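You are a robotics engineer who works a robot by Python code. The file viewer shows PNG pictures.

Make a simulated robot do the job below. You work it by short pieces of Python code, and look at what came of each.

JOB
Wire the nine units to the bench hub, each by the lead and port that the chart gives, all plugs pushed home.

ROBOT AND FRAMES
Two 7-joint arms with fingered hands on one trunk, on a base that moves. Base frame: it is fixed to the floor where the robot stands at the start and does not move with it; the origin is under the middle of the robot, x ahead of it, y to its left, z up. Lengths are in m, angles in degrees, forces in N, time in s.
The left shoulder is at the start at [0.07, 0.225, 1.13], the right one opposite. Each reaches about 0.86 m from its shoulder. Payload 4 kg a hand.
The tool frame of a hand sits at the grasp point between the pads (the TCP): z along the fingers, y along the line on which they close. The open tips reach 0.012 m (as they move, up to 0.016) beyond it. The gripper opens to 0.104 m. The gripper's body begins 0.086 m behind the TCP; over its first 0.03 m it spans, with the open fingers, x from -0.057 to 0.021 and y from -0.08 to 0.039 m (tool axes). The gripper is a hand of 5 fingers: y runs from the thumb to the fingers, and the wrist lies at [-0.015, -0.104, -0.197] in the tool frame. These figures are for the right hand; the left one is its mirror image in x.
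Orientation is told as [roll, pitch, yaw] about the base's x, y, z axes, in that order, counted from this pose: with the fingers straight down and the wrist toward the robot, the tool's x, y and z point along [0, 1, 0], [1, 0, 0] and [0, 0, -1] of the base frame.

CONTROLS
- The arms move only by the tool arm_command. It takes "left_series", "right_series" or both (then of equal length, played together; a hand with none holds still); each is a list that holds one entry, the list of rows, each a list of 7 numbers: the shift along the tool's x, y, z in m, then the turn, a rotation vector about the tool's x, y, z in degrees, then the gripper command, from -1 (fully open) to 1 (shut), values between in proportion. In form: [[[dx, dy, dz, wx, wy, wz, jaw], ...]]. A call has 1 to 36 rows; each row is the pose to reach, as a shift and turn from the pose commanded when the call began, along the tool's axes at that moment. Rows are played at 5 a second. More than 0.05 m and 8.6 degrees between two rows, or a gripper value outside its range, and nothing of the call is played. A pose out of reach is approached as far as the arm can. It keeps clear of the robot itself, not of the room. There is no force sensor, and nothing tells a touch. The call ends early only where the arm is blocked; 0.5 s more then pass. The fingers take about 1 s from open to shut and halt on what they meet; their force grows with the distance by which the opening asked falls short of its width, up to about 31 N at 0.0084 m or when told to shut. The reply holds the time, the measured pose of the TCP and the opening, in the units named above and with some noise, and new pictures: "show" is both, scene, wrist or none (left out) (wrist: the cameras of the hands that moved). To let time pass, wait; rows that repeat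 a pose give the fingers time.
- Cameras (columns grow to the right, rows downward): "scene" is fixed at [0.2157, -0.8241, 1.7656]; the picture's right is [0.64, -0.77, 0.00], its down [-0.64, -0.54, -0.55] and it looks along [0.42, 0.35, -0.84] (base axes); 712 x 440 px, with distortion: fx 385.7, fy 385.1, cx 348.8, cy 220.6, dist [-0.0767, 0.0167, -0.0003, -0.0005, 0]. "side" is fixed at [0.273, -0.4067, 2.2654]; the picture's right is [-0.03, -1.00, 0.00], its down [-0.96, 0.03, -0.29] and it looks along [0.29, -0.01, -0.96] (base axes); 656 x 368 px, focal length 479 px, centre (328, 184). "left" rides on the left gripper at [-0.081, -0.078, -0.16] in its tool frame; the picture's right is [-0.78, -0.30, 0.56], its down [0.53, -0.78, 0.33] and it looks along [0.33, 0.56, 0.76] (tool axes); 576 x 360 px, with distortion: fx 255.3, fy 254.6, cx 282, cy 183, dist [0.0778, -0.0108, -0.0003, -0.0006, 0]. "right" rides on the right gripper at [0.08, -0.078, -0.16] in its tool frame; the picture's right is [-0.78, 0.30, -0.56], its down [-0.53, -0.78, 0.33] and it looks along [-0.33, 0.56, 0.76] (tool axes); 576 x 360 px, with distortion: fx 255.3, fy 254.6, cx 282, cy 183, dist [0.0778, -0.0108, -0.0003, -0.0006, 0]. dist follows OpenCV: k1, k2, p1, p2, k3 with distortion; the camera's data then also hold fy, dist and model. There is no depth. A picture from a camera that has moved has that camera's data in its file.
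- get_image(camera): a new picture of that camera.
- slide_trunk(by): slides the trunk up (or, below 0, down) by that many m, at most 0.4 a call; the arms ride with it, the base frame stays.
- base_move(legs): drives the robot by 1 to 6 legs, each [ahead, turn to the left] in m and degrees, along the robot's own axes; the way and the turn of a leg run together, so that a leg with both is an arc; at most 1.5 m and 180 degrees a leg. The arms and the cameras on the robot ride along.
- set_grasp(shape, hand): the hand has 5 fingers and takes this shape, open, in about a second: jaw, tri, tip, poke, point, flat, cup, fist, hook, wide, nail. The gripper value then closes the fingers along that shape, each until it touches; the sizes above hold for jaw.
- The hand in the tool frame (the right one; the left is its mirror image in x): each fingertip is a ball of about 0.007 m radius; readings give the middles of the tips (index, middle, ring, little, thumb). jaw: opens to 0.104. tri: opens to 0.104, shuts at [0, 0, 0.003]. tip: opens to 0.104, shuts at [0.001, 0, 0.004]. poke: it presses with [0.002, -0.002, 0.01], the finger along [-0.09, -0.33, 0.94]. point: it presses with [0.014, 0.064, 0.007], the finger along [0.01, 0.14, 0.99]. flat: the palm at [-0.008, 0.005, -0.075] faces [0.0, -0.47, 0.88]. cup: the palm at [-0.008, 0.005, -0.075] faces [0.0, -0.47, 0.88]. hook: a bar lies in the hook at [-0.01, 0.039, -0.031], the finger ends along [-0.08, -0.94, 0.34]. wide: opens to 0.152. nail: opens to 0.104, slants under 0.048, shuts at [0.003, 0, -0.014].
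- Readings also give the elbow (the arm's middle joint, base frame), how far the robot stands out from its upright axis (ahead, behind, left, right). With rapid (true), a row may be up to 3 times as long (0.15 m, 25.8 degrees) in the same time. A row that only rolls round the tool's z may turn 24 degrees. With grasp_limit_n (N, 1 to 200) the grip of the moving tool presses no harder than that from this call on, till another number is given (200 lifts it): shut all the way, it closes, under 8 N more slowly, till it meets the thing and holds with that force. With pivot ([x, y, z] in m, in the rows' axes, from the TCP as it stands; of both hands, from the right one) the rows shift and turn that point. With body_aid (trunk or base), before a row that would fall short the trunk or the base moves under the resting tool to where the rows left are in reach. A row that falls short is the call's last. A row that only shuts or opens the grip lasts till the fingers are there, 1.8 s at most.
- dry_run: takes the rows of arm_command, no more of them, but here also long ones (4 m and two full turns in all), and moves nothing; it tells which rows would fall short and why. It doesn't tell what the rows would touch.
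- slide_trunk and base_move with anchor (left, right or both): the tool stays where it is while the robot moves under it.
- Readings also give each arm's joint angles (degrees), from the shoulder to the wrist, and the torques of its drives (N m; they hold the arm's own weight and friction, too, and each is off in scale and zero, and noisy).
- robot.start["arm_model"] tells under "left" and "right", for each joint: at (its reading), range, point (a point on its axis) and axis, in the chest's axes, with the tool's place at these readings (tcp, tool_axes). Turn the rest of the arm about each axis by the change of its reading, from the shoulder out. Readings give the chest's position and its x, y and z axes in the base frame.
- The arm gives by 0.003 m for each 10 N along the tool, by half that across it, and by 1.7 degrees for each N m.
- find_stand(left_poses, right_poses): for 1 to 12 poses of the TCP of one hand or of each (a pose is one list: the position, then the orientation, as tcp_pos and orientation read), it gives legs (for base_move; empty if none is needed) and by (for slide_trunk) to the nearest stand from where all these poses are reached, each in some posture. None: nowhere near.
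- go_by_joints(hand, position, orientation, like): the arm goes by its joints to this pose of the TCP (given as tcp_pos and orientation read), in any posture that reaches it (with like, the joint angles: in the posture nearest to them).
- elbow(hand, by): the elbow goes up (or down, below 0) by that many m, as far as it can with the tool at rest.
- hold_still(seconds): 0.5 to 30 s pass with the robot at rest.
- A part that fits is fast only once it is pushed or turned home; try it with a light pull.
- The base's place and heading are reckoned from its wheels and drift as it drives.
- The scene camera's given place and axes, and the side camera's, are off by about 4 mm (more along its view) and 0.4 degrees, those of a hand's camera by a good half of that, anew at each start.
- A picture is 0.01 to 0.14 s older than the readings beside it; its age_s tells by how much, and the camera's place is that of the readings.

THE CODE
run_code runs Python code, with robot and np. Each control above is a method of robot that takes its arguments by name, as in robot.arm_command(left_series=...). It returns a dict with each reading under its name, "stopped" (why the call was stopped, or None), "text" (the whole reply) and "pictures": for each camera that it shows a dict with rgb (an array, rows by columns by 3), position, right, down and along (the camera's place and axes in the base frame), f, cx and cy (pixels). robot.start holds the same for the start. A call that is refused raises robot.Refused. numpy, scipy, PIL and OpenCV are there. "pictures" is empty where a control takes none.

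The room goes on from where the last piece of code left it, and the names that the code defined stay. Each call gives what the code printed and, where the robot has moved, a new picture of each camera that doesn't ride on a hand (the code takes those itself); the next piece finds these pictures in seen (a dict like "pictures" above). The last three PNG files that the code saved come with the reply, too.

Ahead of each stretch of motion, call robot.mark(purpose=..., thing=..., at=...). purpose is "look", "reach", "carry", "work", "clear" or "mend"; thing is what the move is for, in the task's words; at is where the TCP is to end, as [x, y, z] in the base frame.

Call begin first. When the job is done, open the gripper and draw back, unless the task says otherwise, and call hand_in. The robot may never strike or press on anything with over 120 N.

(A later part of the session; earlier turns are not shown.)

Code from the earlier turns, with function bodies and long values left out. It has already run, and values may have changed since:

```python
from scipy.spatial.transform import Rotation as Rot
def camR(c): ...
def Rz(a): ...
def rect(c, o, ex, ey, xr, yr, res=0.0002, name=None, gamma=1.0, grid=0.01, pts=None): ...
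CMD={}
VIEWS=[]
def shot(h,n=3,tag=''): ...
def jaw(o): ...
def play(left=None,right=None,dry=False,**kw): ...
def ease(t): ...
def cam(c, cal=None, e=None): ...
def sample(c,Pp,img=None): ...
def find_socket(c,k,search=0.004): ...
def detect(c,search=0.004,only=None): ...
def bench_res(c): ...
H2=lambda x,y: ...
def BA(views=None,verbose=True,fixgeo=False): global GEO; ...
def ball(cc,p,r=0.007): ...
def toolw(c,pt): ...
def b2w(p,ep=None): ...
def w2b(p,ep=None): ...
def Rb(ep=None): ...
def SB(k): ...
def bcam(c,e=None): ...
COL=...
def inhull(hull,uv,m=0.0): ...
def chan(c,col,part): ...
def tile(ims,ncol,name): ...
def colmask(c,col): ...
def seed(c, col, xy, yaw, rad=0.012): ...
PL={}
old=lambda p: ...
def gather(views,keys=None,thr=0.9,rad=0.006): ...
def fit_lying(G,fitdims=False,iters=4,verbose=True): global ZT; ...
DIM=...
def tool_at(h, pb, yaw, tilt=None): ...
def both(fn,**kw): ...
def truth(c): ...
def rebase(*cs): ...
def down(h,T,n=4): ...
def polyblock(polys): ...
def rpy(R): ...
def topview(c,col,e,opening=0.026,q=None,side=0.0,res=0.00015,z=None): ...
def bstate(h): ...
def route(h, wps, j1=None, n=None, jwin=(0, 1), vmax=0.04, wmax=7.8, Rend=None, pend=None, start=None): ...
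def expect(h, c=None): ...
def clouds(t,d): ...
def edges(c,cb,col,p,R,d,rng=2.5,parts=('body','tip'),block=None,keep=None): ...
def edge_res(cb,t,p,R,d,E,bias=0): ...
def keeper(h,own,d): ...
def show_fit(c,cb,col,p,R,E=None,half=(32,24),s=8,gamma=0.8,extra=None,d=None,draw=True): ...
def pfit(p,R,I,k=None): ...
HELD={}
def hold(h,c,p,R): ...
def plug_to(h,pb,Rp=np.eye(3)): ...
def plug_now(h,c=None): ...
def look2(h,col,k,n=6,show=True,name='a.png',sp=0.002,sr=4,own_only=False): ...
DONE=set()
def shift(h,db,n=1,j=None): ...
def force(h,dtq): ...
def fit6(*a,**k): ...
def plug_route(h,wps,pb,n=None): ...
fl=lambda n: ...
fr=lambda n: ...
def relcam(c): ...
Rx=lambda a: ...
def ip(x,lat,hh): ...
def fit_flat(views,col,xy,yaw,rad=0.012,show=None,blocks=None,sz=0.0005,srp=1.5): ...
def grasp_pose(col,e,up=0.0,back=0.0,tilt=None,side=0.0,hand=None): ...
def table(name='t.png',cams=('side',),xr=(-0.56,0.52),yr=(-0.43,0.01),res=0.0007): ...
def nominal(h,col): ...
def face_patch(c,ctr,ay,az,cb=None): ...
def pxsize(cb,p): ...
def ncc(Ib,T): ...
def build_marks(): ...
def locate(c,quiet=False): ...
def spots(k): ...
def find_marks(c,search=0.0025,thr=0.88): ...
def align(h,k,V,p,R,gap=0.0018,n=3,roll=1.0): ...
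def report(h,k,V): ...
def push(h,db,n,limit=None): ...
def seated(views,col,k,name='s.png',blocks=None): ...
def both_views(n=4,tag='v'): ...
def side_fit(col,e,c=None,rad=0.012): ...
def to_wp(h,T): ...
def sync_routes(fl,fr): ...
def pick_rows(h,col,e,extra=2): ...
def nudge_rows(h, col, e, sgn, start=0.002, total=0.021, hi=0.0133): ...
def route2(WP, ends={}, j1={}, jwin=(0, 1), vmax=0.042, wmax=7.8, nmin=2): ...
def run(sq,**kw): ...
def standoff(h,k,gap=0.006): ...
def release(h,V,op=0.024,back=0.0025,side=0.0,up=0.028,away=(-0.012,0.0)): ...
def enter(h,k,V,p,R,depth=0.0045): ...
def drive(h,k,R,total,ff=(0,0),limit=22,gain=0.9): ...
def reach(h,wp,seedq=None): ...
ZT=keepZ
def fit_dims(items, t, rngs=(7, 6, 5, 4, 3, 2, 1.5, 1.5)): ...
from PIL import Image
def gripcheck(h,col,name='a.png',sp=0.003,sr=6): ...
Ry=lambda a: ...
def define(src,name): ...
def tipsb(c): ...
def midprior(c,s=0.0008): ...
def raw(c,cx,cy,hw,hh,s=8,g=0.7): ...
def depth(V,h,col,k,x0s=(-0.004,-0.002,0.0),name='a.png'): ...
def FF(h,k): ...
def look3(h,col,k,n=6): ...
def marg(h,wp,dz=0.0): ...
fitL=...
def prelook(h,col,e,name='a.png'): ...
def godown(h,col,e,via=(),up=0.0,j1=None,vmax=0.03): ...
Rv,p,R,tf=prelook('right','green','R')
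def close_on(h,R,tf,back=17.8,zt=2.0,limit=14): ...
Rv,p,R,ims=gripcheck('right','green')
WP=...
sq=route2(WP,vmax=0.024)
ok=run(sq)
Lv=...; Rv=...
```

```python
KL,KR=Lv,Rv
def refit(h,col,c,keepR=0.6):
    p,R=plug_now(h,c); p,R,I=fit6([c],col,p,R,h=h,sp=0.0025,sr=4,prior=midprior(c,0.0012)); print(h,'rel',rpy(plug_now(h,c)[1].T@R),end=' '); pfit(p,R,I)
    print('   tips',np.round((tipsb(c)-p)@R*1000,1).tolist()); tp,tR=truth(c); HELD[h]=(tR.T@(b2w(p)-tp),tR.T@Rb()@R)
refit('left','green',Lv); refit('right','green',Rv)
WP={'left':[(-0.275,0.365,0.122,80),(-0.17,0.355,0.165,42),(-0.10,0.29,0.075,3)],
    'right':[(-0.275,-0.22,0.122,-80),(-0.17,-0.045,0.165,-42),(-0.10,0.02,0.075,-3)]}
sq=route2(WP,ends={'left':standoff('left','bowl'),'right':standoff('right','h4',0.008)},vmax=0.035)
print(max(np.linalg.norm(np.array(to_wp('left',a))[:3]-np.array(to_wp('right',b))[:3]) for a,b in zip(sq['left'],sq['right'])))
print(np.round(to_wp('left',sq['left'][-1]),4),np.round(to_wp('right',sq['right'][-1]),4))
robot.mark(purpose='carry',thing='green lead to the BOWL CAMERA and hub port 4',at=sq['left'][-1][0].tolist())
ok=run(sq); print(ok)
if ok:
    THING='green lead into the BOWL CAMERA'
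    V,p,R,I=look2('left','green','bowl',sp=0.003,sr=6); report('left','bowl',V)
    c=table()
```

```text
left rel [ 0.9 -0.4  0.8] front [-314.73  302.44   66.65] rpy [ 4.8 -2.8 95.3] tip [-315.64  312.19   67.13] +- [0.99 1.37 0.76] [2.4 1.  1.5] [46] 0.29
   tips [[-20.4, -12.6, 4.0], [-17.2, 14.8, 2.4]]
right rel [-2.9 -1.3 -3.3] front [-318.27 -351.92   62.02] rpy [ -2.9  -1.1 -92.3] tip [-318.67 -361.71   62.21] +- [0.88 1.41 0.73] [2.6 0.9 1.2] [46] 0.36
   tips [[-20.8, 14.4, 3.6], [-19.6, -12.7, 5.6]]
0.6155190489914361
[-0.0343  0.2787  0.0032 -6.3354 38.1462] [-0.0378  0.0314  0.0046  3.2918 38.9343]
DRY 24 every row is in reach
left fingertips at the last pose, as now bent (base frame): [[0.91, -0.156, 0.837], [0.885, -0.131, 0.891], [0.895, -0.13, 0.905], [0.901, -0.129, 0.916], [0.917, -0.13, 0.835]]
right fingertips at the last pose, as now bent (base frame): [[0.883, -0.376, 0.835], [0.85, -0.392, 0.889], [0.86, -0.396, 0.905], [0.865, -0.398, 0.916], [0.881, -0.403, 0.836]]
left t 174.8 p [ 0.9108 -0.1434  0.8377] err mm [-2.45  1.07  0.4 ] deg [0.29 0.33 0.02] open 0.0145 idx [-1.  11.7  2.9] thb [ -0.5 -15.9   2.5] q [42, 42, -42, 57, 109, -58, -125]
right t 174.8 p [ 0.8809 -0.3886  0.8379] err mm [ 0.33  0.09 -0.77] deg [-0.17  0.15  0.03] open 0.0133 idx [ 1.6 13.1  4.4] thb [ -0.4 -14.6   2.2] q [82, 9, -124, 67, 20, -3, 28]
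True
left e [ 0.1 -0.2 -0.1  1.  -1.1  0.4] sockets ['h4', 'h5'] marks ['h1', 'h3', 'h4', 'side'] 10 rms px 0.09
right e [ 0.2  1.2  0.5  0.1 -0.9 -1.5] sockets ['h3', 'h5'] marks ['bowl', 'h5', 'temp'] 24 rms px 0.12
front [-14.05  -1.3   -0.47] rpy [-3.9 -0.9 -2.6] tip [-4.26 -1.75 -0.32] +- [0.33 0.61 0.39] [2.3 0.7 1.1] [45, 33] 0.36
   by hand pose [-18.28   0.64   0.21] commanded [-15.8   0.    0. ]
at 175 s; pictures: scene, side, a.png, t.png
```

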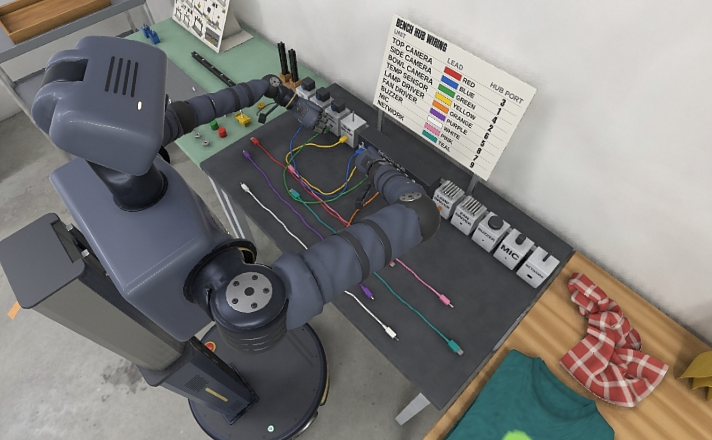

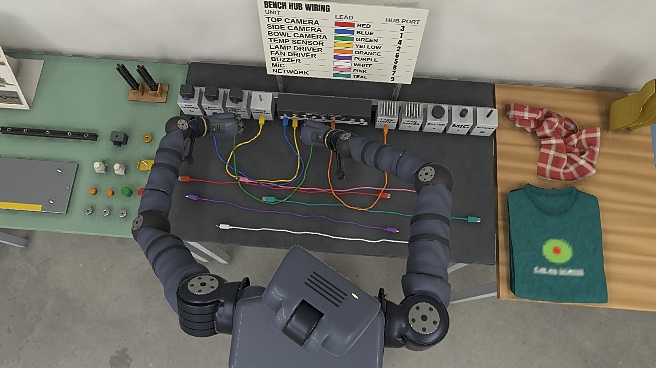

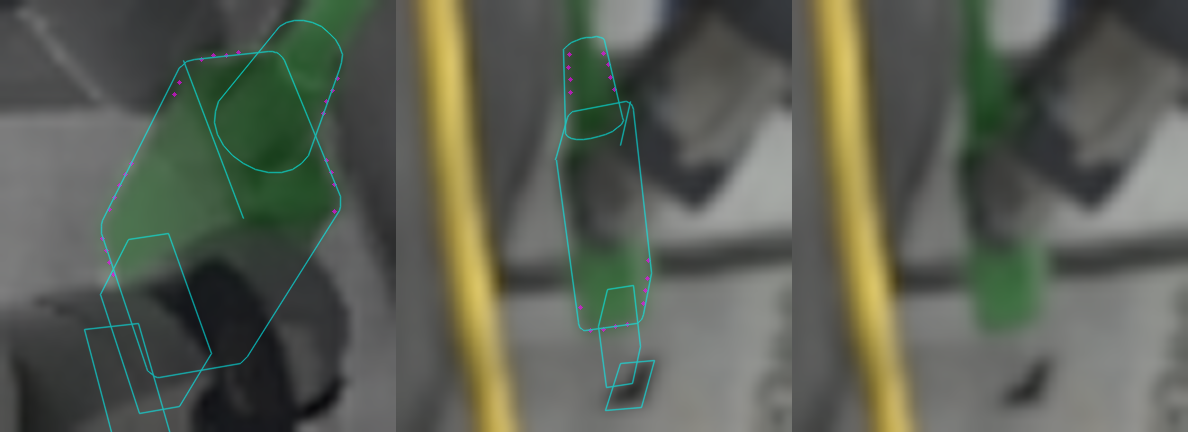

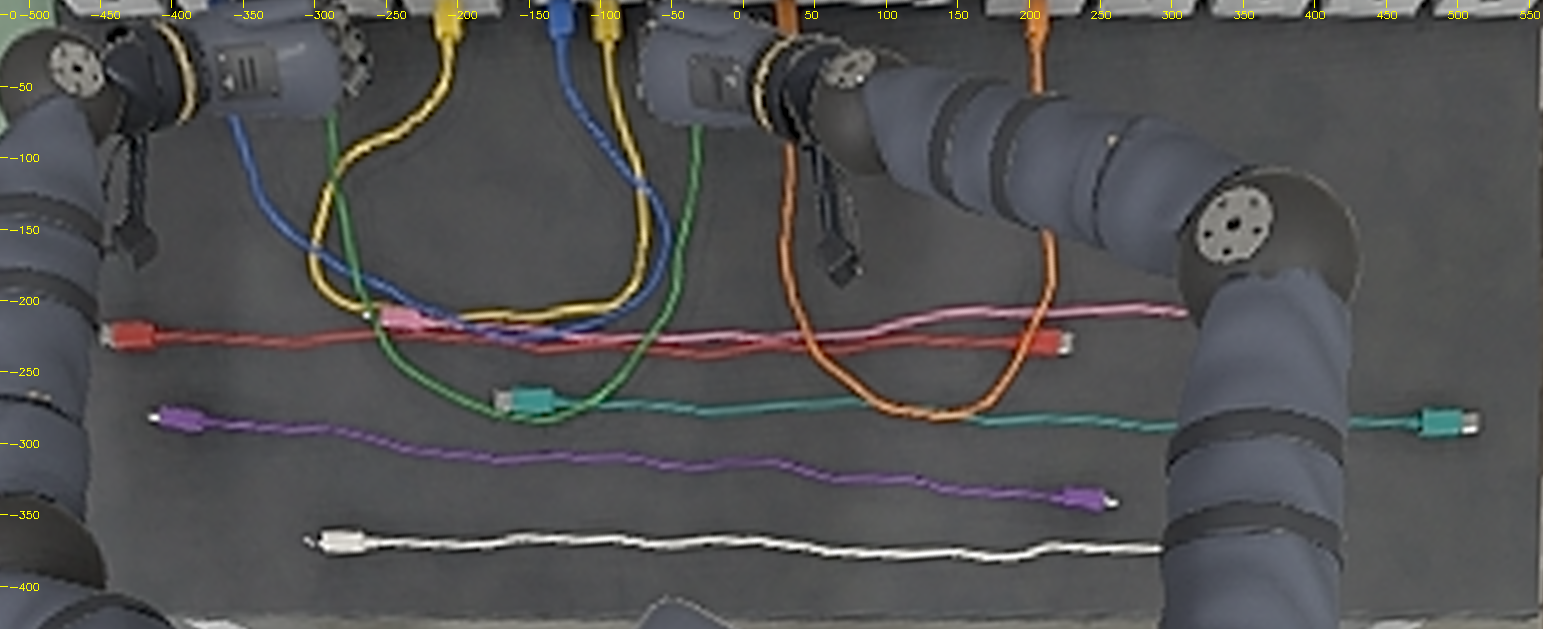

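```python
print(np.round((tipsb(V[0])-p)@R*1000,1).tolist())
align('left','bowl',V,p,R,gap=0.0022)
V,p,R,I=look2('left','green','bowl',sp=0.002,sr=4); report('left','bowl',V); print(np.round((tipsb(V[0])-p)@R*1000,1).tolist())
```

```text
[[-24.0, -12.1, 4.3], [-22.1, 15.4, 4.6]]
left t 175.7 p [ 0.9138 -0.1444  0.8405] err mm [ 0.79 -0.57  2.07] deg [-0.17 -0.03 -0.01] open 0.0145 idx [-1.  11.7  2.9] thb [ -0.5 -15.9   2.5] q [44, 44, -47, 62, 106, -53, -118]
left e [-0.1  0.1  0.5  0.6 -0.9  0.6] sockets ['h4', 'h5'] marks ['h1', 'h4', 'side'] 7 rms px 0.12
right e [ 0.1  1.2  0.5  0.3 -0.7 -1. ] sockets ['h3', 'h5'] marks ['bowl', 'h5', 'temp'] 23 rms px 0.15
front [-10.83  -0.09   0.48] rpy [-1.6  0.3 -0.9] tip [-1.03 -0.23  0.42] +- [0.36 0.64 0.44] [2.2 0.8 1.1] [47, 30] 0.39
   by hand pose [-11.27  -0.06   2.62] commanded [-12.    0.3   0. ]
[[-24.3, -12.6, 6.0], [-22.8, 14.9, 7.0]]
at 176 s; pictures: scene, side, a.png
```

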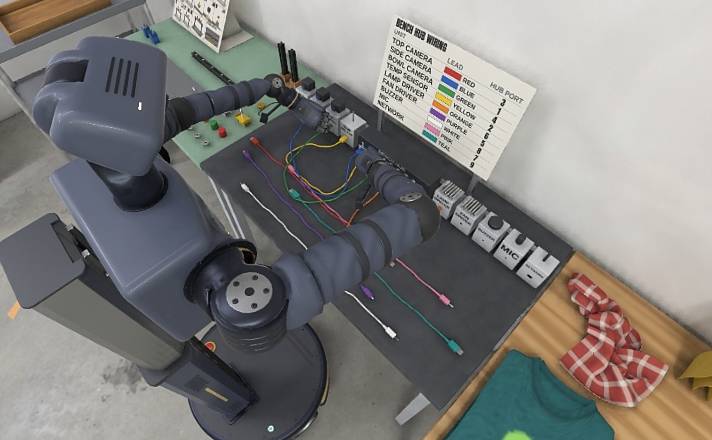

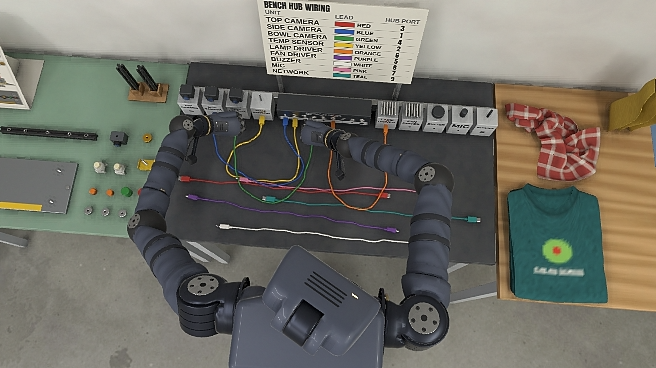

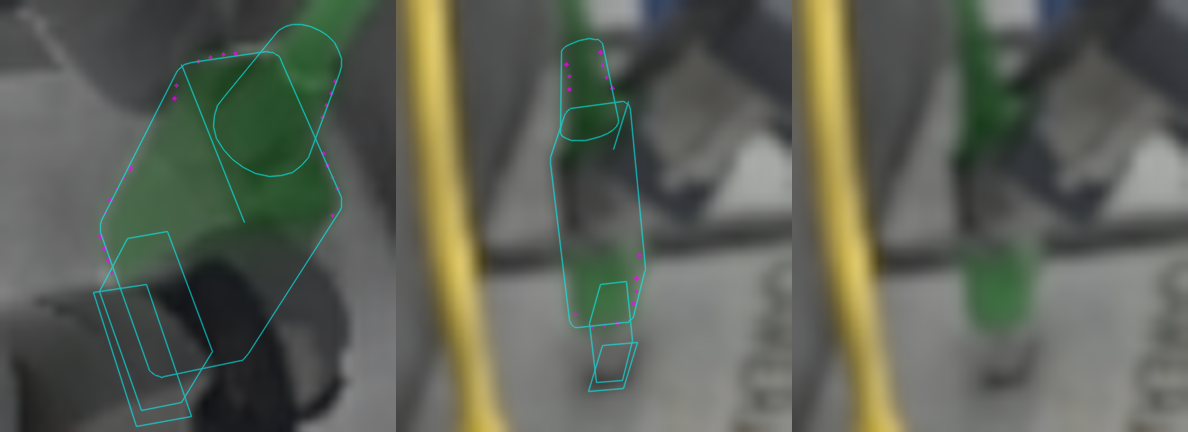

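```python
for c in VIEWS[-24:]:
    if c['hand'] in('left','right'):
        print(c['id'],c['hand'],c['tag'],np.round(c['tR'].T@(np.array(c['position'])-c['tp'])*1000,1),np.round(c['tR'].T@np.array(c['along']),4))
r=robot.get_image(camera='left'); print(r.keys()); print(r['text'][:600])
```

```text
109 right ins [  81.3  -77.  -157.6] [-0.3344  0.5556  0.7613]
110 left obs [ -80.1  -77.2 -157.5] [0.3325 0.5574 0.7608]
111 right ins [  78.9  -77.6 -158.3] [-0.3339  0.5569  0.7605]
112 left obs [ -78.6  -77.6 -159.8] [0.3338 0.5565 0.7608]
113 left v [ -79.7  -78.3 -158.4] [0.3325 0.5578 0.7605]
114 right v [  81.3  -77.7 -158.7] [-0.3342  0.5542  0.7624]
115 left v [ -80.2  -76.9 -158.6] [0.3338 0.5569 0.7605]
116 right v [  80.4  -78.2 -159.1] [-0.3339  0.5567  0.7607]
117 left pre [ -79.4  -75.5 -160. ] [0.3303 0.5568 0.7622]
118 left pre [ -79.7  -77.1 -160.6] [0.3335 0.5578 0.76  ]
119 left pre [ -82.5  -78.3 -161. ] [0.3327 0.5551 0.7623]
120 left pre [ -80.4  -76.7 -161.7] [0.3342 0.556  0.7611]
121 left grip [ -80.5  -76.8 -161.6] [0.3345 0.5563 0.7607]
122 right v [  81.   -78.1 -160.5] [-0.3335  0.5558  0.7615]
123 left grip [ -80.3  -76.9 -160.3] [0.333  0.5557 0.7617]
124 right v [  81.1  -78.1 -160.4] [-0.3336  0.5556  0.7615]
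125 right pre [  80.3  -78.6 -160.8] [-0.3326  0.5554  0.7622]
126 right grip [  81.4  -78.  -159.6] [-0.3319  0.5574  0.761 ]
127 left v [ -81.3  -77.3 -161.7] [0.335  0.5565 0.7603]
128 right v [  79.7  -79.1 -158.8] [-0.3342  0.5543  0.7622]
129 left ins [ -78.7  -77.2 -159.1] [0.3344 0.5567 0.7605]
130 right obs [  82.7  -78.5 -159.3] [-0.3352  0.5552  0.7612]
131 left ins [ -79.7  -77.4 -157.1] [0.3347 0.5567 0.7603]
132 right obs [  82.7  -78.5 -159.3] [-0.3354  0.5549  0.7613]
dict_keys(['stopped', 'text', 'taken', 'pictures'])
taken
at 176 s; pictures: none, as the robot has not moved
```

```python
OFF={}
for h in('left','right'):
    cs=[c for c in VIEWS if c['hand']==h]
    o=np.array([c['tR'].T@(np.array(c['position'])-c['tp']) for c in cs]); M=Rot.from_matrix([c['tR'].T@camR(c).T for c in cs]); 
    OFF[h]=(o.mean(0),M.mean().as_matrix()); print(h,np.round(o.mean(0)*1000,2),np.round(o.std(0)*1000,2),np.round(np.degrees((M*M.mean().inv()).as_rotvec().std(0)),2))
def truth(c):
    e=c.get('e',np.zeros(6)); o,M=OFF[c['hand']]; dR=Rot.from_rotvec(e[3:]).as_matrix()
    R0=camR(c).T@M.T; p0=np.array(c['position'])-R0@o
    return c['tp']+e[:3]+dR@(p0-c['tp']),dR@R0
for i,pp,rr in((129,[-14.05,-1.3,-0.47],(-3.9,-0.9,-2.6)),(131,[-10.83,-0.09,0.48],(-1.6,0.3,-0.9))):
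    c=VIEWS[i]; tp,tR=truth(c); print(np.round(tR.T@(b2w(SB('bowl')+np.array(pp)/1000)-tp)*1000,1))
print(np.round((tipsb(V[0])-p)@R*1000,1).tolist())
enter('left','bowl',V,p,R)
V,p,R,I=look2('left','green','bowl',sp=0.003,sr=5); report('left','bowl',V); print(np.round((tipsb(V[0])-p)@R*1000,1).tolist())
```

```text
left [ -79.98  -77.27 -159.39] [1.04 0.86 1.11] [0.07 0.08 0.08]
right [  80.78  -77.67 -159.57] [0.85 1.08 0.96] [0.07 0.07 0.08]
[13.8 -2.1 19.9]
[13.7 -1.9 19.9]
[[-22.6, -12.7, 4.6], [-21.1, 14.9, 5.6]]
left t 177.0 p [ 0.918  -0.1442  0.8382] err mm [-2.88  0.48 -1.01] deg [-0.01  0.13 -0.19] open 0.0141 idx [-1.  11.7  2.9] thb [ -1.5 -14.3   2.9] q [44, 43, -46, 60, 106, -54, -119]
tilt [-0.0003, 0.0001, 1.0]
left e [-0.8  1.  -0.5  1.6 -1.2 -0.7] sockets ['h4', 'h5'] marks ['h1', 'h3', 'h4', 'side'] 11 rms px 0.11
right e [ 0.1  1.2  0.5 -0.1 -0.7 -1.3] sockets ['h3', 'h5'] marks ['bowl', 'h5', 'temp'] 23 rms px 0.13
front [-7.76  0.24 -0.45] rpy [-2.6 -1.4 -0.2] tip [ 2.04  0.21 -0.21] +- [0.4  0.64 0.47] [2.6 0.8 1.1] [43, 27] 0.32
   by hand pose [-7.31  0.19 -0.9 ] commanded [-5.3   0.45  0.06]
[[-22.1, -12.5, 4.7], [-21.0, 13.5, 5.1]]
at 177 s; pictures: scene, side, a.png
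```

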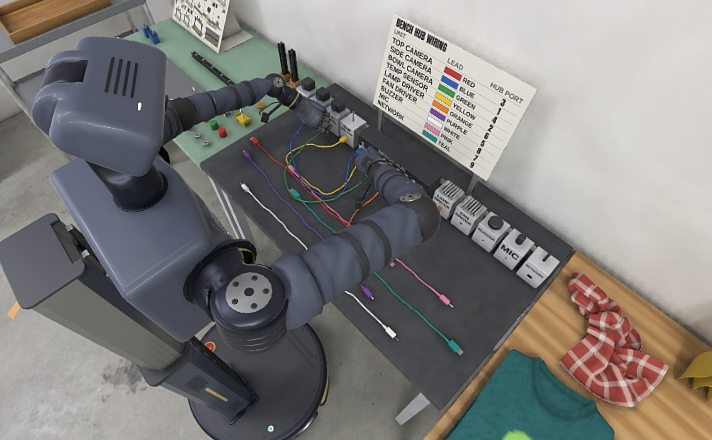

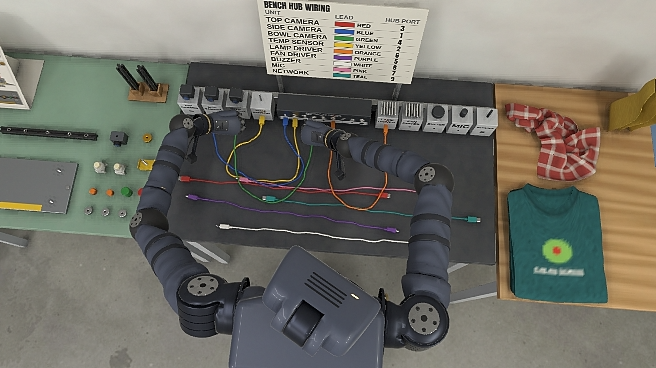

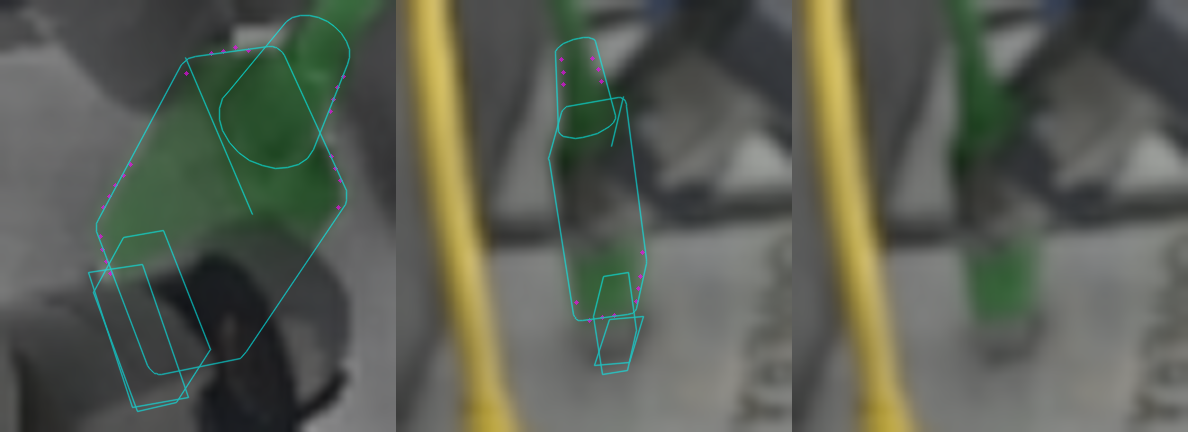

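```python
drive('left','bowl',R,0.016,FF('left','bowl'))
V,p,R,I=look3('left','green','bowl')
```

```text
left t 178.5 p [ 0.9282 -0.1464  0.8389] err mm [-8.43  1.35 -0.23] deg [ 0.05  0.43 -0.2 ] open 0.0133 idx [-0.5 11.   3.1] thb [ -3.4 -13.5   2.4] q [47, 40, -46, 55, 105, -55, -120]
tilt [-0.0027, 0.0005, 1.0]
left e [-0.6  0.1  1.1 -1.3 -1.3  0.1] sockets ['h4', 'h5'] marks ['h1', 'h3', 'h4', 'side'] 9 rms px 0.11
right e [-0.5 -0.1  0.4 -0.1 -0.8 -2.4] sockets ['top', 'h5'] marks ['bowl', 'h5', 'temp'] 11 rms px 0.1
front [-1.05  0.25  0.05] rpy [-1.3  1.   2.5] tip [ 8.74  0.67 -0.12] +- [0.41 0.65 0.52] [2.5 0.8 1.1] [45, 26] 0.44
front [-1.    0.25  0.03] rpy [-1.6  1.   2.4] tip [ 8.79  0.67 -0.15] +- [0.42 0.64 0.52] [2.5 0.8 1.1] [45, 25] 0.43
front [-0.98  0.25  0.02] rpy [-1.6  1.   2.4] tip [ 8.81  0.66 -0.16] +- [0.42 0.64 0.52] [2.5 0.8 1.1] [45, 25] 0.43
tips in plug frame [[-19.3, -11.1, 5.2], [-19.3, 13.6, 4.3]]
   by hand pose [ 2.43 -0.05  0.54] commanded [10.7  -0.73 -0.03]
at 179 s; pictures: scene, side, a.png
```

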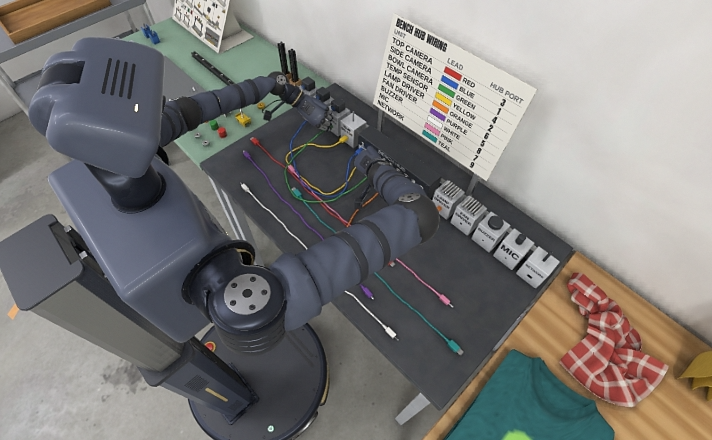

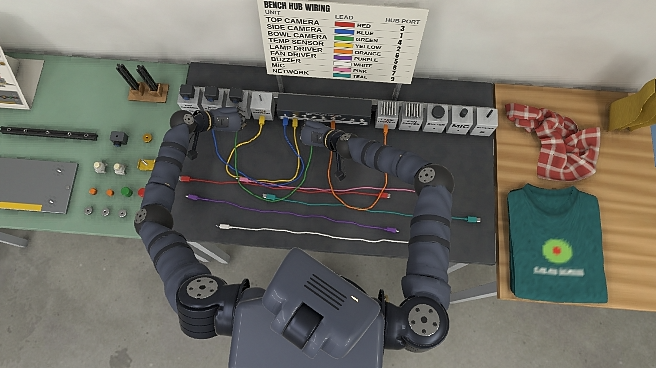

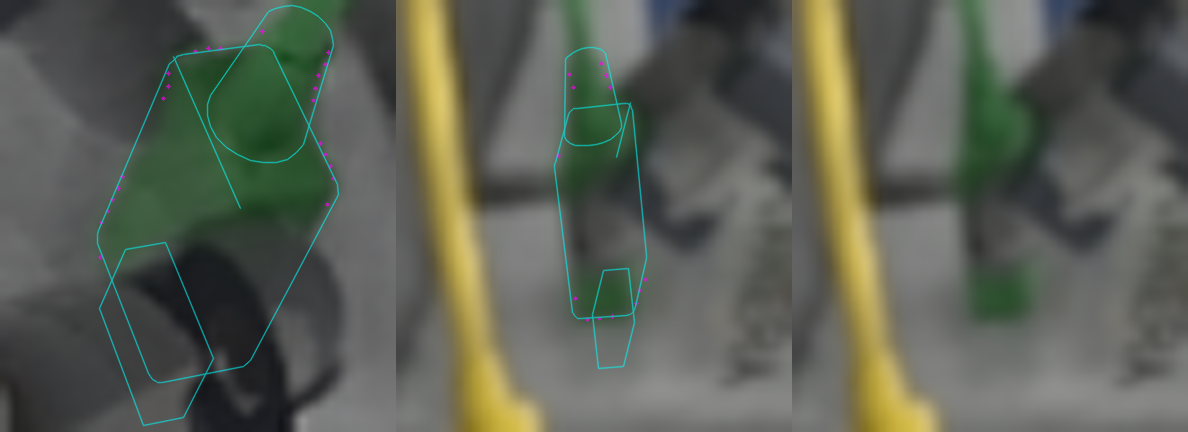

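```python
V0=V
push('left',[0.0025,0.0003,0],2)
V,p,R,I=look3('left','green','bowl')
def faceimg(Vs,k,hw=14,hh=20,s=12):
    ims=[]
    for V_ in Vs:
        c=V_[1]; cb=bcam(c); ims.append(rect(cb,SB(k),[1,0,0],[0,0,1],(-0.04,0.012),(-0.016,0.016),0.0001,gamma=0.6,grid=0.005))
    return ims
tile(faceimg([V0,V],'bowl'),2,'b.png')
```

```text
left t 179.3 p [ 0.9301 -0.1457  0.8402] err mm [-9.05  2.05  1.07] deg [ 0.14  0.41 -0.3 ] open 0.0133 idx [-0.5 11.   3.1] thb [ -3.4 -13.5   2.4] q [47, 40, -46, 54, 105, -56, -121]
tilt [-0.0026, 0.0004, 1.0] [0.9932, -0.1167, 0.0027]
left e [-0.1 -1.  -0.5  1.  -0.4  1.9] sockets ['h4', 'h5'] marks ['h1', 'side'] 5 rms px 0.04
right e [-0.4 -0.1  0.4  0.2 -0.7 -2.1] sockets ['top', 'h5'] marks ['bowl', 'h5', 'temp'] 9 rms px 0.1
front [-0.62  0.24  0.07] rpy [-1.3  0.6  1.4] tip [ 9.18  0.49 -0.03] +- [0.41 0.64 0.53] [2.4 0.8 1.1] [49, 27] 0.36
front [-0.59  0.24  0.05] rpy [-1.5  0.6  1.4] tip [ 9.2   0.48 -0.05] +- [0.41 0.64 0.54] [2.4 0.8 1.1] [48, 27] 0.35
front [-0.58  0.23  0.04] rpy [-1.5  0.6  1.4] tip [ 9.22  0.47 -0.06] +- [0.41 0.64 0.53] [2.4 0.8 1.1] [49, 27] 0.35
tips in plug frame [[-17.9, -10.9, 5.2], [-18.4, 13.8, 4.3]]
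   by hand pose [4.06 0.45 0.33] commanded [13.2  -0.43 -0.03]
at 179 s; pictures: scene, side, a.png, b.png
```

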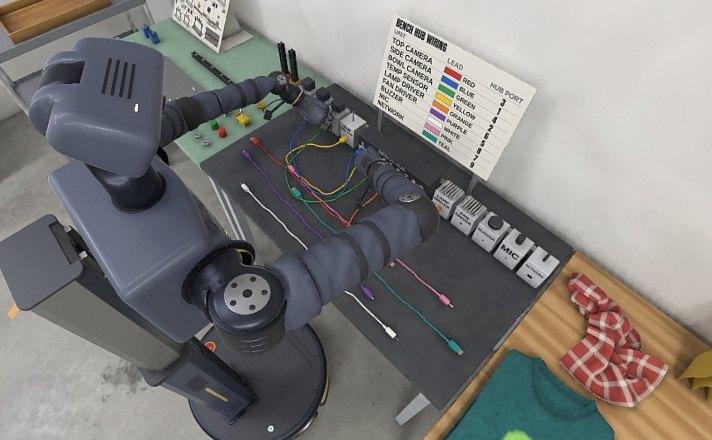

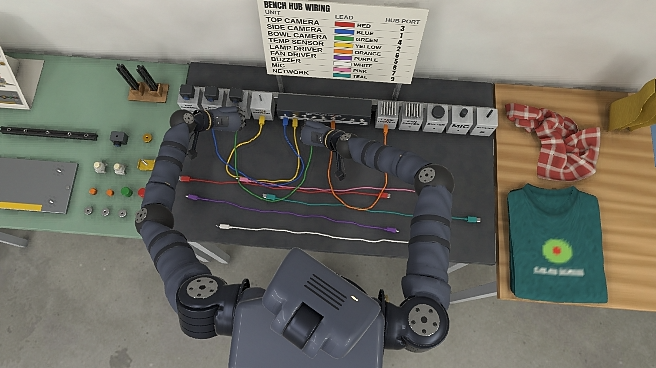

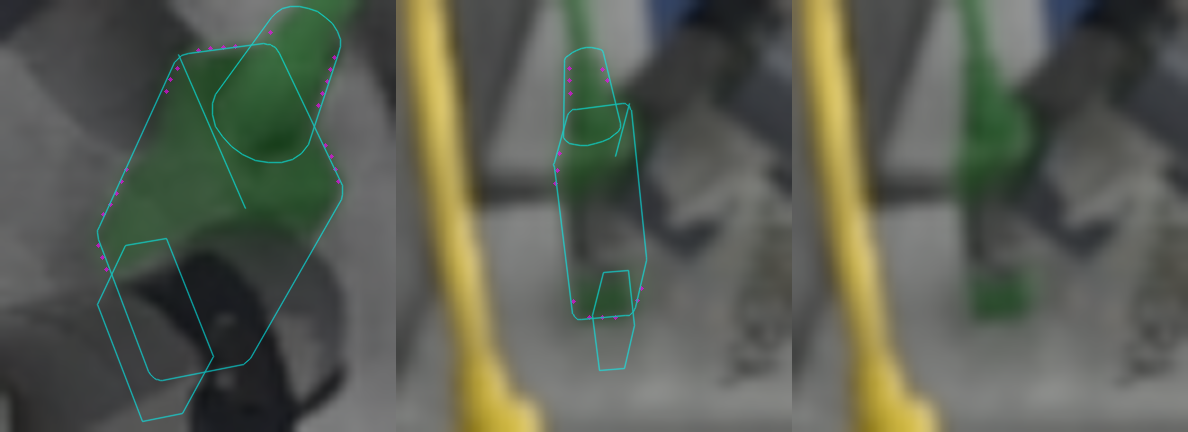

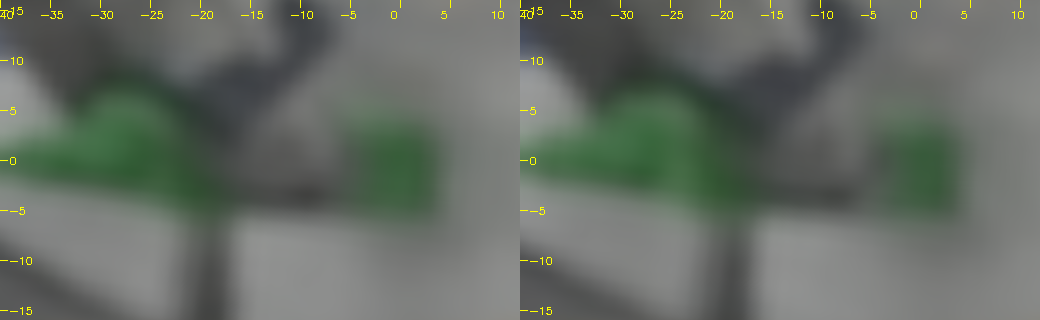

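```python
release('left',V,op=0.026,back=0.003,up=0.026,away=(-0.016,-0.012))
DONE.add('bowl')
Lv,Rv=both_views(); seated([Lv,Rv],'green','bowl')
THING='green lead into hub port 4'
V,p,R,I=look2('right','green','h4',sp=0.003,sr=6); report('right','h4',V); print(np.round((tipsb(V[0])-p)@R*1000,1).tolist())
```

```text
left t 181.2 p [ 0.9259 -0.1437  0.8392] err mm [-1.38  1.65 -0.5 ] deg [ 0.01  0.23 -0.2 ] open 0.0282 idx [ 0.6 19.7  4.3] thb [  0.2 -21.1   2.7] q [45, 42, -46, 57, 105, -54, -120]
left t 182.4 p [ 0.9079 -0.1534  0.8645] err mm [-2.07  1.97 -1.2 ] deg [0.07 0.02 0.01] open 0.0283 idx [ 0.6 19.7  4.3] thb [  0.2 -21.1   2.7] q [44, 46, -46, 68, 103, -53, -112]
left e [-0.6 -0.8 -0.6  1.8 -1.1 -1. ] sockets ['h4', 'h5'] marks ['bowl', 'h1', 'h3', 'h4', 'side'] 13 rms px 0.12
right e [ 0.3  1.4 -0.2 -2.3 -1.2 -1.6] sockets ['top', 'h3', 'h5'] marks ['bowl', 'h5', 'temp'] 24 rms px 0.16
front [-0.45 -0.2  -0.14] rpy [-0.7  0.6 -0.4] tip [ 9.35 -0.27 -0.24] +- [0.33 0.29 0.29] [1.1 0.5 0.5] [95, 73] 0.42
right e [ 0.3  1.4 -0.2 -2.3 -1.3 -1.6] sockets ['top', 'h3', 'h5'] marks ['bowl', 'h5', 'temp'] 24 rms px 0.16
left e [-0.6 -0.8 -0.6  1.8 -0.6 -1.5] sockets ['h5'] marks ['bowl', 'h1', 'h3', 'h4', 'side'] 13 rms px 0.11
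front [-21.14   2.12  -0.81] rpy [-1.8 -2.   2.2] tip [-11.35   2.49  -0.47] +- [0.37 0.69 0.49] [2.2 0.7 1.1] [47, 39] 0.31
   by hand pose [-18.85   0.56  -1.32] commanded [-17.8  -0.    0. ]
[[-17.9, 13.5, 4.0], [-17.2, -14.4, 4.8]]
at 182 s; pictures: scene, side, s.png, a.png
```

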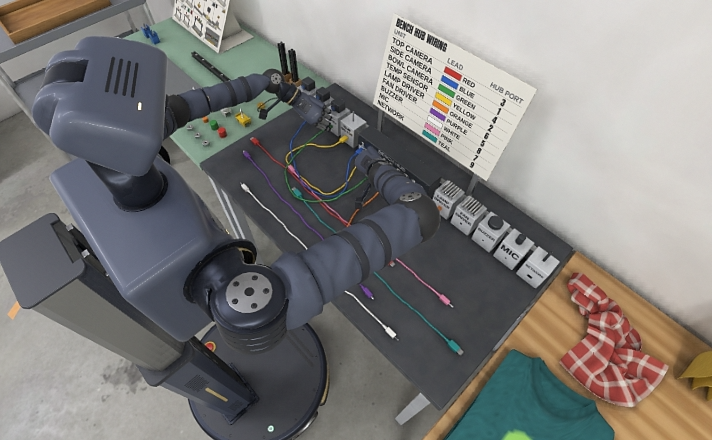

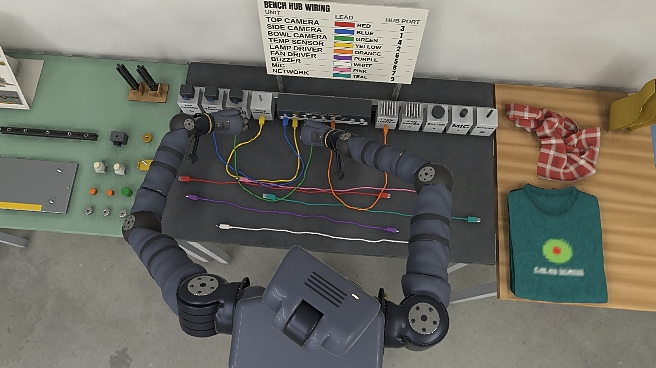

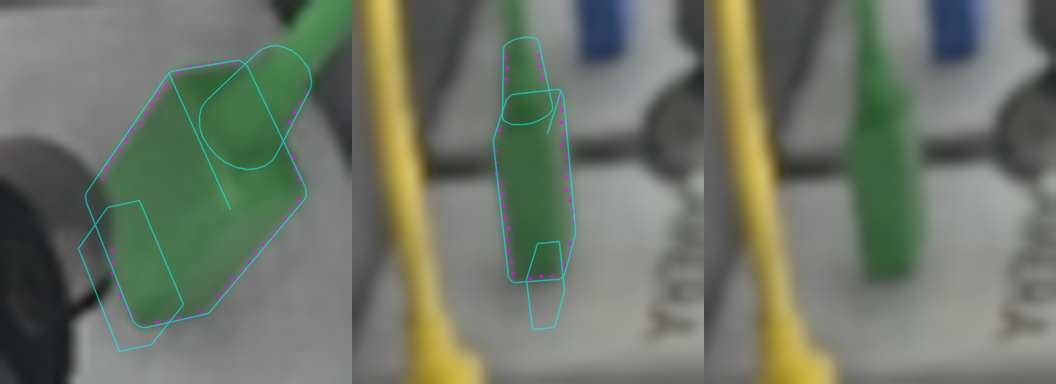

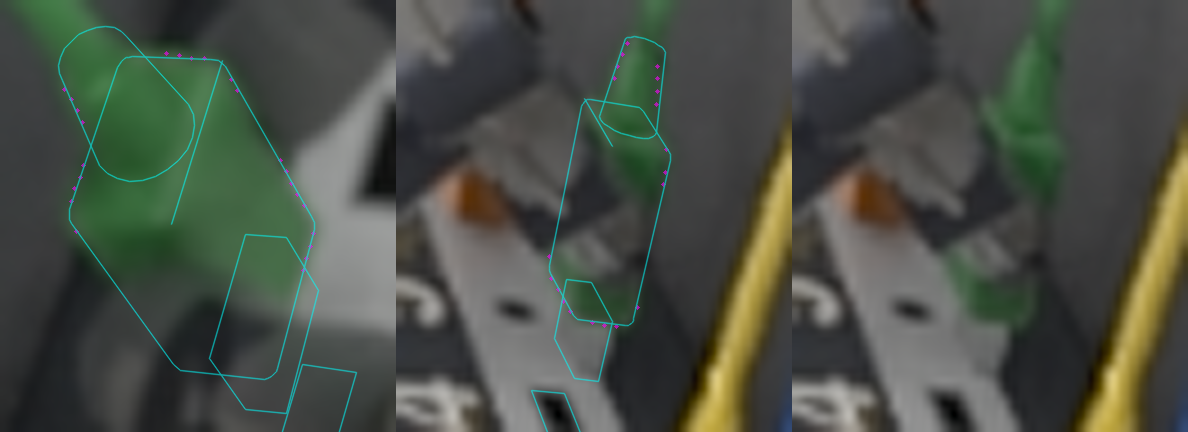

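```python
align('right','h4',V,p,R,gap=0.0022)
V,p,R,I=look2('right','green','h4',sp=0.002,sr=4); report('right','h4',V)
```

```text
right t 183.2 p [ 0.8911 -0.3914  0.8385] err mm [ 2.42 -0.47 -0.31] deg [0.2  0.12 0.45] open 0.0133 idx [ 1.6 13.1  4.4] thb [ -0.4 -14.6   2.2] q [82, 8, -125, 64, 22, 0, 30]
right e [-1.2  0.2 -1.1 -3.5 -1.  -1.9] sockets ['top', 'h5'] marks ['bowl', 'h3', 'h6', 'temp'] 30 rms px 0.22
left e [ 0.8 -0.9  0.2  0.9 -0.2 -1.8] sockets [] marks ['bowl', 'h1', 'h3', 'h4'] 13 rms px 0.08
front [-11.21  -0.87   1.16] rpy [ 0.5 -0.8  0. ] tip [-1.41 -0.86  1.3 ] +- [0.45 0.75 0.55] [2.3 0.8 1.1] [47, 29] 0.22
   by hand pose [-10.86  -0.68   0.88] commanded [-12.   -0.3   0. ]
at 183 s; pictures: scene, side, a.png
```

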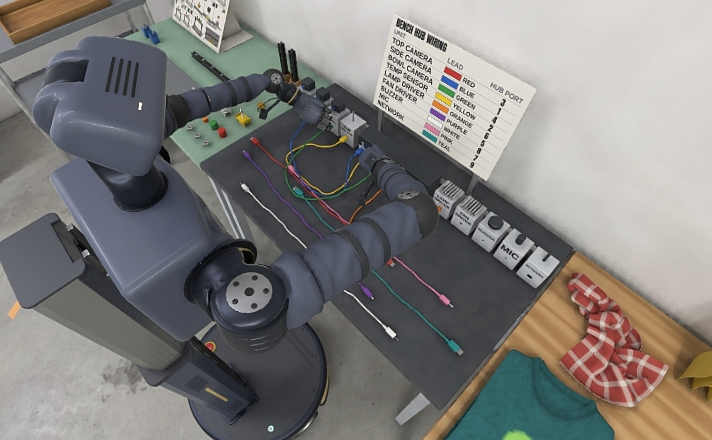

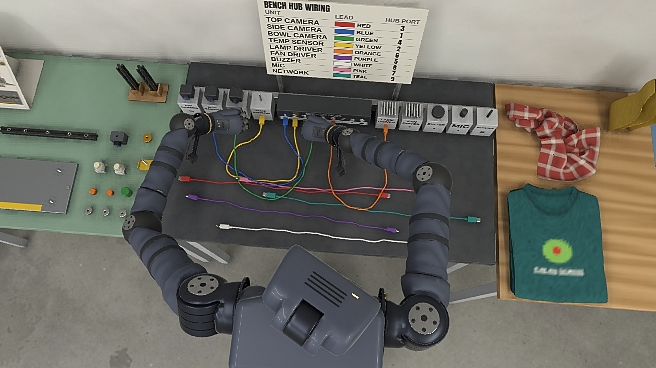

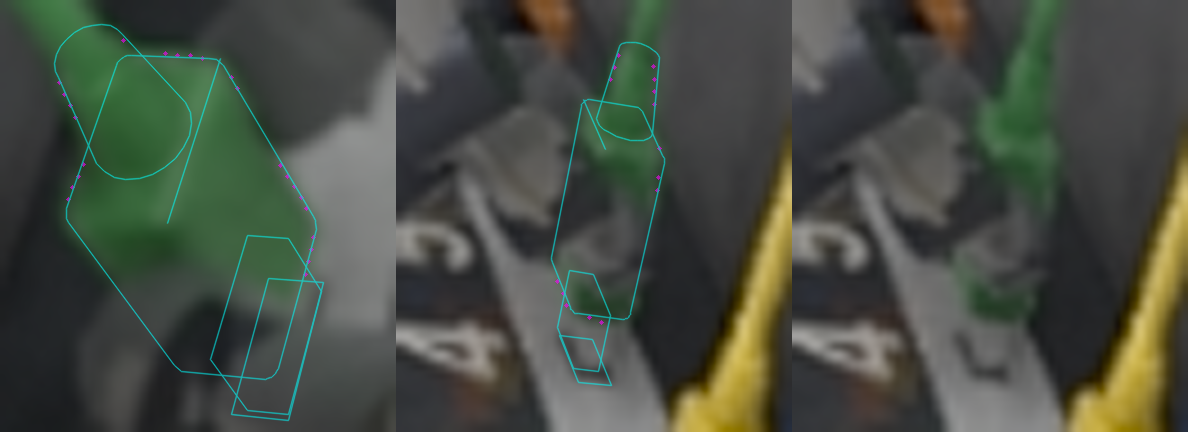

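```python
enter('right','h4',V,p+[0,0.0001,-0.0004],R)
V,p,R,I=look2('right','green','h4',sp=0.003,sr=5); report('right','h4',V)
```

```text
right t 184.5 p [ 0.8936 -0.3921  0.8405] err mm [-2.08 -0.3   1.71] deg [ 0.16  0.22 -0.13] open 0.0142 idx [ 1.6 13.1  4.4] thb [  0.2 -11.6   2.1] q [82, 8, -126, 63, 23, 1, 30]
tilt [-0.0003, 0.0002, 1.0]
right e [-0.2 -0.7  0.1 -2.6 -0.8 -3.1] sockets ['top', 'h5'] marks ['bowl', 'h1', 'h3', 'h6', 'temp'] 26 rms px 0.25
left e [ 0.4 -0.7  0.4  1.3 -0.3 -0.6] sockets [] marks ['bowl', 'h1', 'h3', 'h4', 'side'] 14 rms px 0.09
front [-7.76 -0.18  0.47] rpy [ 1.   1.6 -2.6] tip [ 2.03 -0.63  0.19] +- [0.61 0.99 0.67] [2.5 0.9 1.4] [49, 17] 0.29
   by hand pose [-6.7  -0.44  0.68] commanded [-5.3  -0.31 -0.14]
at 184 s; pictures: scene, side, a.png
```

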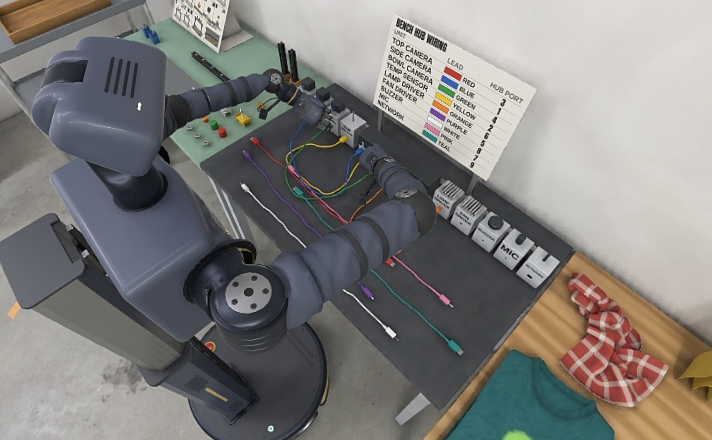

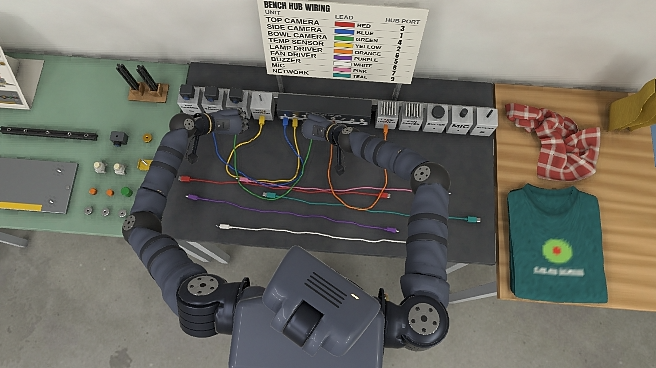

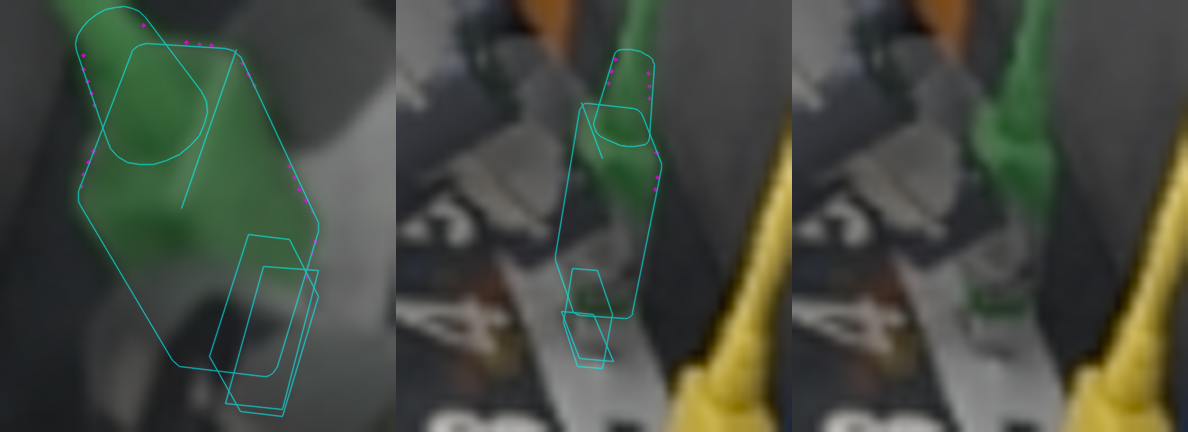

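```python
drive('right','h4',Rz(-1.8)@Ry(1.0),0.0165,FF('right','h4'))
V,p,R,I=look3('right','green','h4')
```

```text
right t 186.2 p [ 0.905  -0.3937  0.84  ] err mm [-6.79  2.33  2.35] deg [0.39 0.49 0.2 ] open 0.0125 idx [ 1.5 13.5  3.7] thb [  2.9 -10.4   1.9] q [83, 6, -129, 58, 24, 5, 32]
tilt [-0.0026, 0.0004, 1.0]
right e [-0.7  0.8 -0.1 -0.8  0.1 -1.6] sockets ['top', 'h5'] marks ['bowl', 'h1', 'h6', 'temp'] 16 rms px 0.2
left e [ 0.7 -0.1 -0.7  1.  -0.1 -0.7] sockets [] marks ['bowl', 'h1', 'h3'] 8 rms px 0.06
front [-1.4   0.1   0.16] rpy [-0.7  1.4 -2.6] tip [ 8.38 -0.34 -0.09] +- [0.46 0.72 0.58] [2.2 0.8 1.1] [49, 17] 0.46
front [-1.41  0.13  0.15] rpy [-0.7  1.4 -2.5] tip [ 8.38 -0.31 -0.1 ] +- [0.45 0.72 0.58] [2.2 0.8 1.1] [50, 17] 0.45
front [-1.38  0.14  0.13] rpy [-0.7  1.4 -2.5] tip [ 8.41 -0.29 -0.11] +- [0.45 0.72 0.58] [2.2 0.8 1.1] [50, 17] 0.45
tips in plug frame [[-13.4, 13.2, 4.9], [-13.9, -10.8, 3.1]]
   by hand pose [3.85 0.19 0.17] commanded [11.2  -2.6  -1.28]
at 186 s; pictures: scene, side, a.png
```

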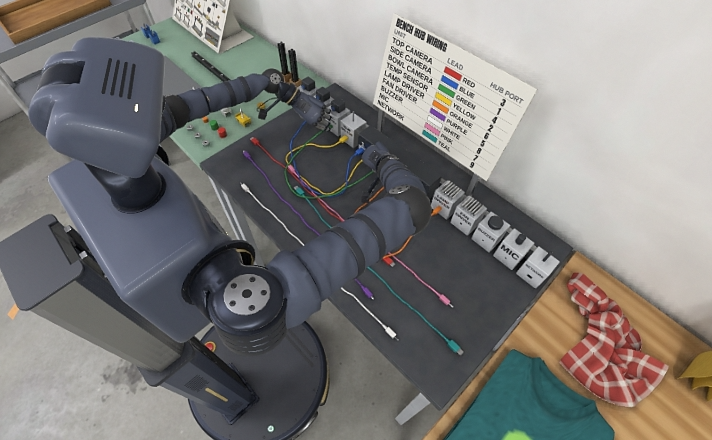

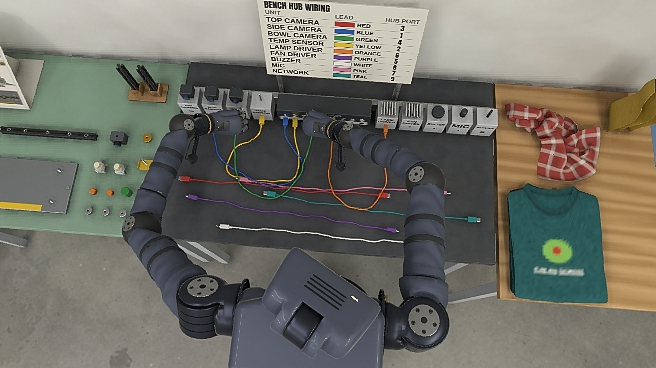

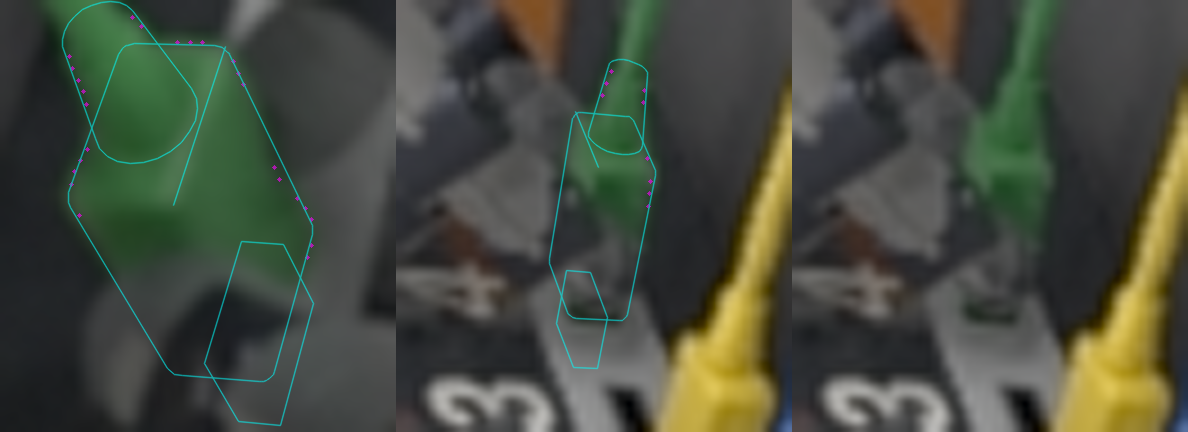

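```python
V0=V
push('right',[0.002,0,0],2,limit=25)
V,p,R,I=look3('right','green','h4')
tile(faceimg([V0,V],'h4'),2,'b.png')
```

```text
right t 186.8 p [ 0.9045 -0.3933  0.8395] err mm [-9.27  2.97  1.85] deg [0.29 0.5  0.29] open 0.0124 idx [ 0.9 12.6  4.2] thb [  2.9 -10.4   1.9] q [83, 5, -129, 58, 24, 5, 32]
tilt [-0.0029, 0.0003, 1.0] [0.9931, -0.1169, 0.0029]
right e [-0.6  1.8 -1.1 -1.6 -0.4 -1.9] sockets ['top', 'h5'] marks ['bowl', 'h1', 'h6', 'temp'] 24 rms px 0.22
left e [ 0.6  0.  -0.7  1.6 -0.1  0. ] sockets [] marks ['bowl', 'h1'] 7 rms px 0.04
front [-1.46 -0.23  0.2 ] rpy [ 0.3  0.9 -3.3] tip [ 8.32 -0.8   0.04] +- [0.44 0.7  0.56] [2.1 0.8 1. ] [52, 17] 0.49
front [-1.44 -0.22  0.18] rpy [ 0.3  0.9 -3.3] tip [ 8.34 -0.78  0.02] +- [0.44 0.7  0.56] [2.1 0.8 1.1] [51, 17] 0.48
front [-1.41 -0.2   0.17] rpy [ 0.3  0.9 -3.3] tip [ 8.37 -0.76  0.01] +- [0.44 0.7  0.56] [2.1 0.8 1.1] [51, 17] 0.48
tips in plug frame [[-12.1, 12.7, 4.4], [-13.1, -10.5, 3.1]]
   by hand pose [ 4.43  0.23 -0.07] commanded [13.2  -2.6  -1.28]
at 187 s; pictures: scene, side, a.png, b.png
```

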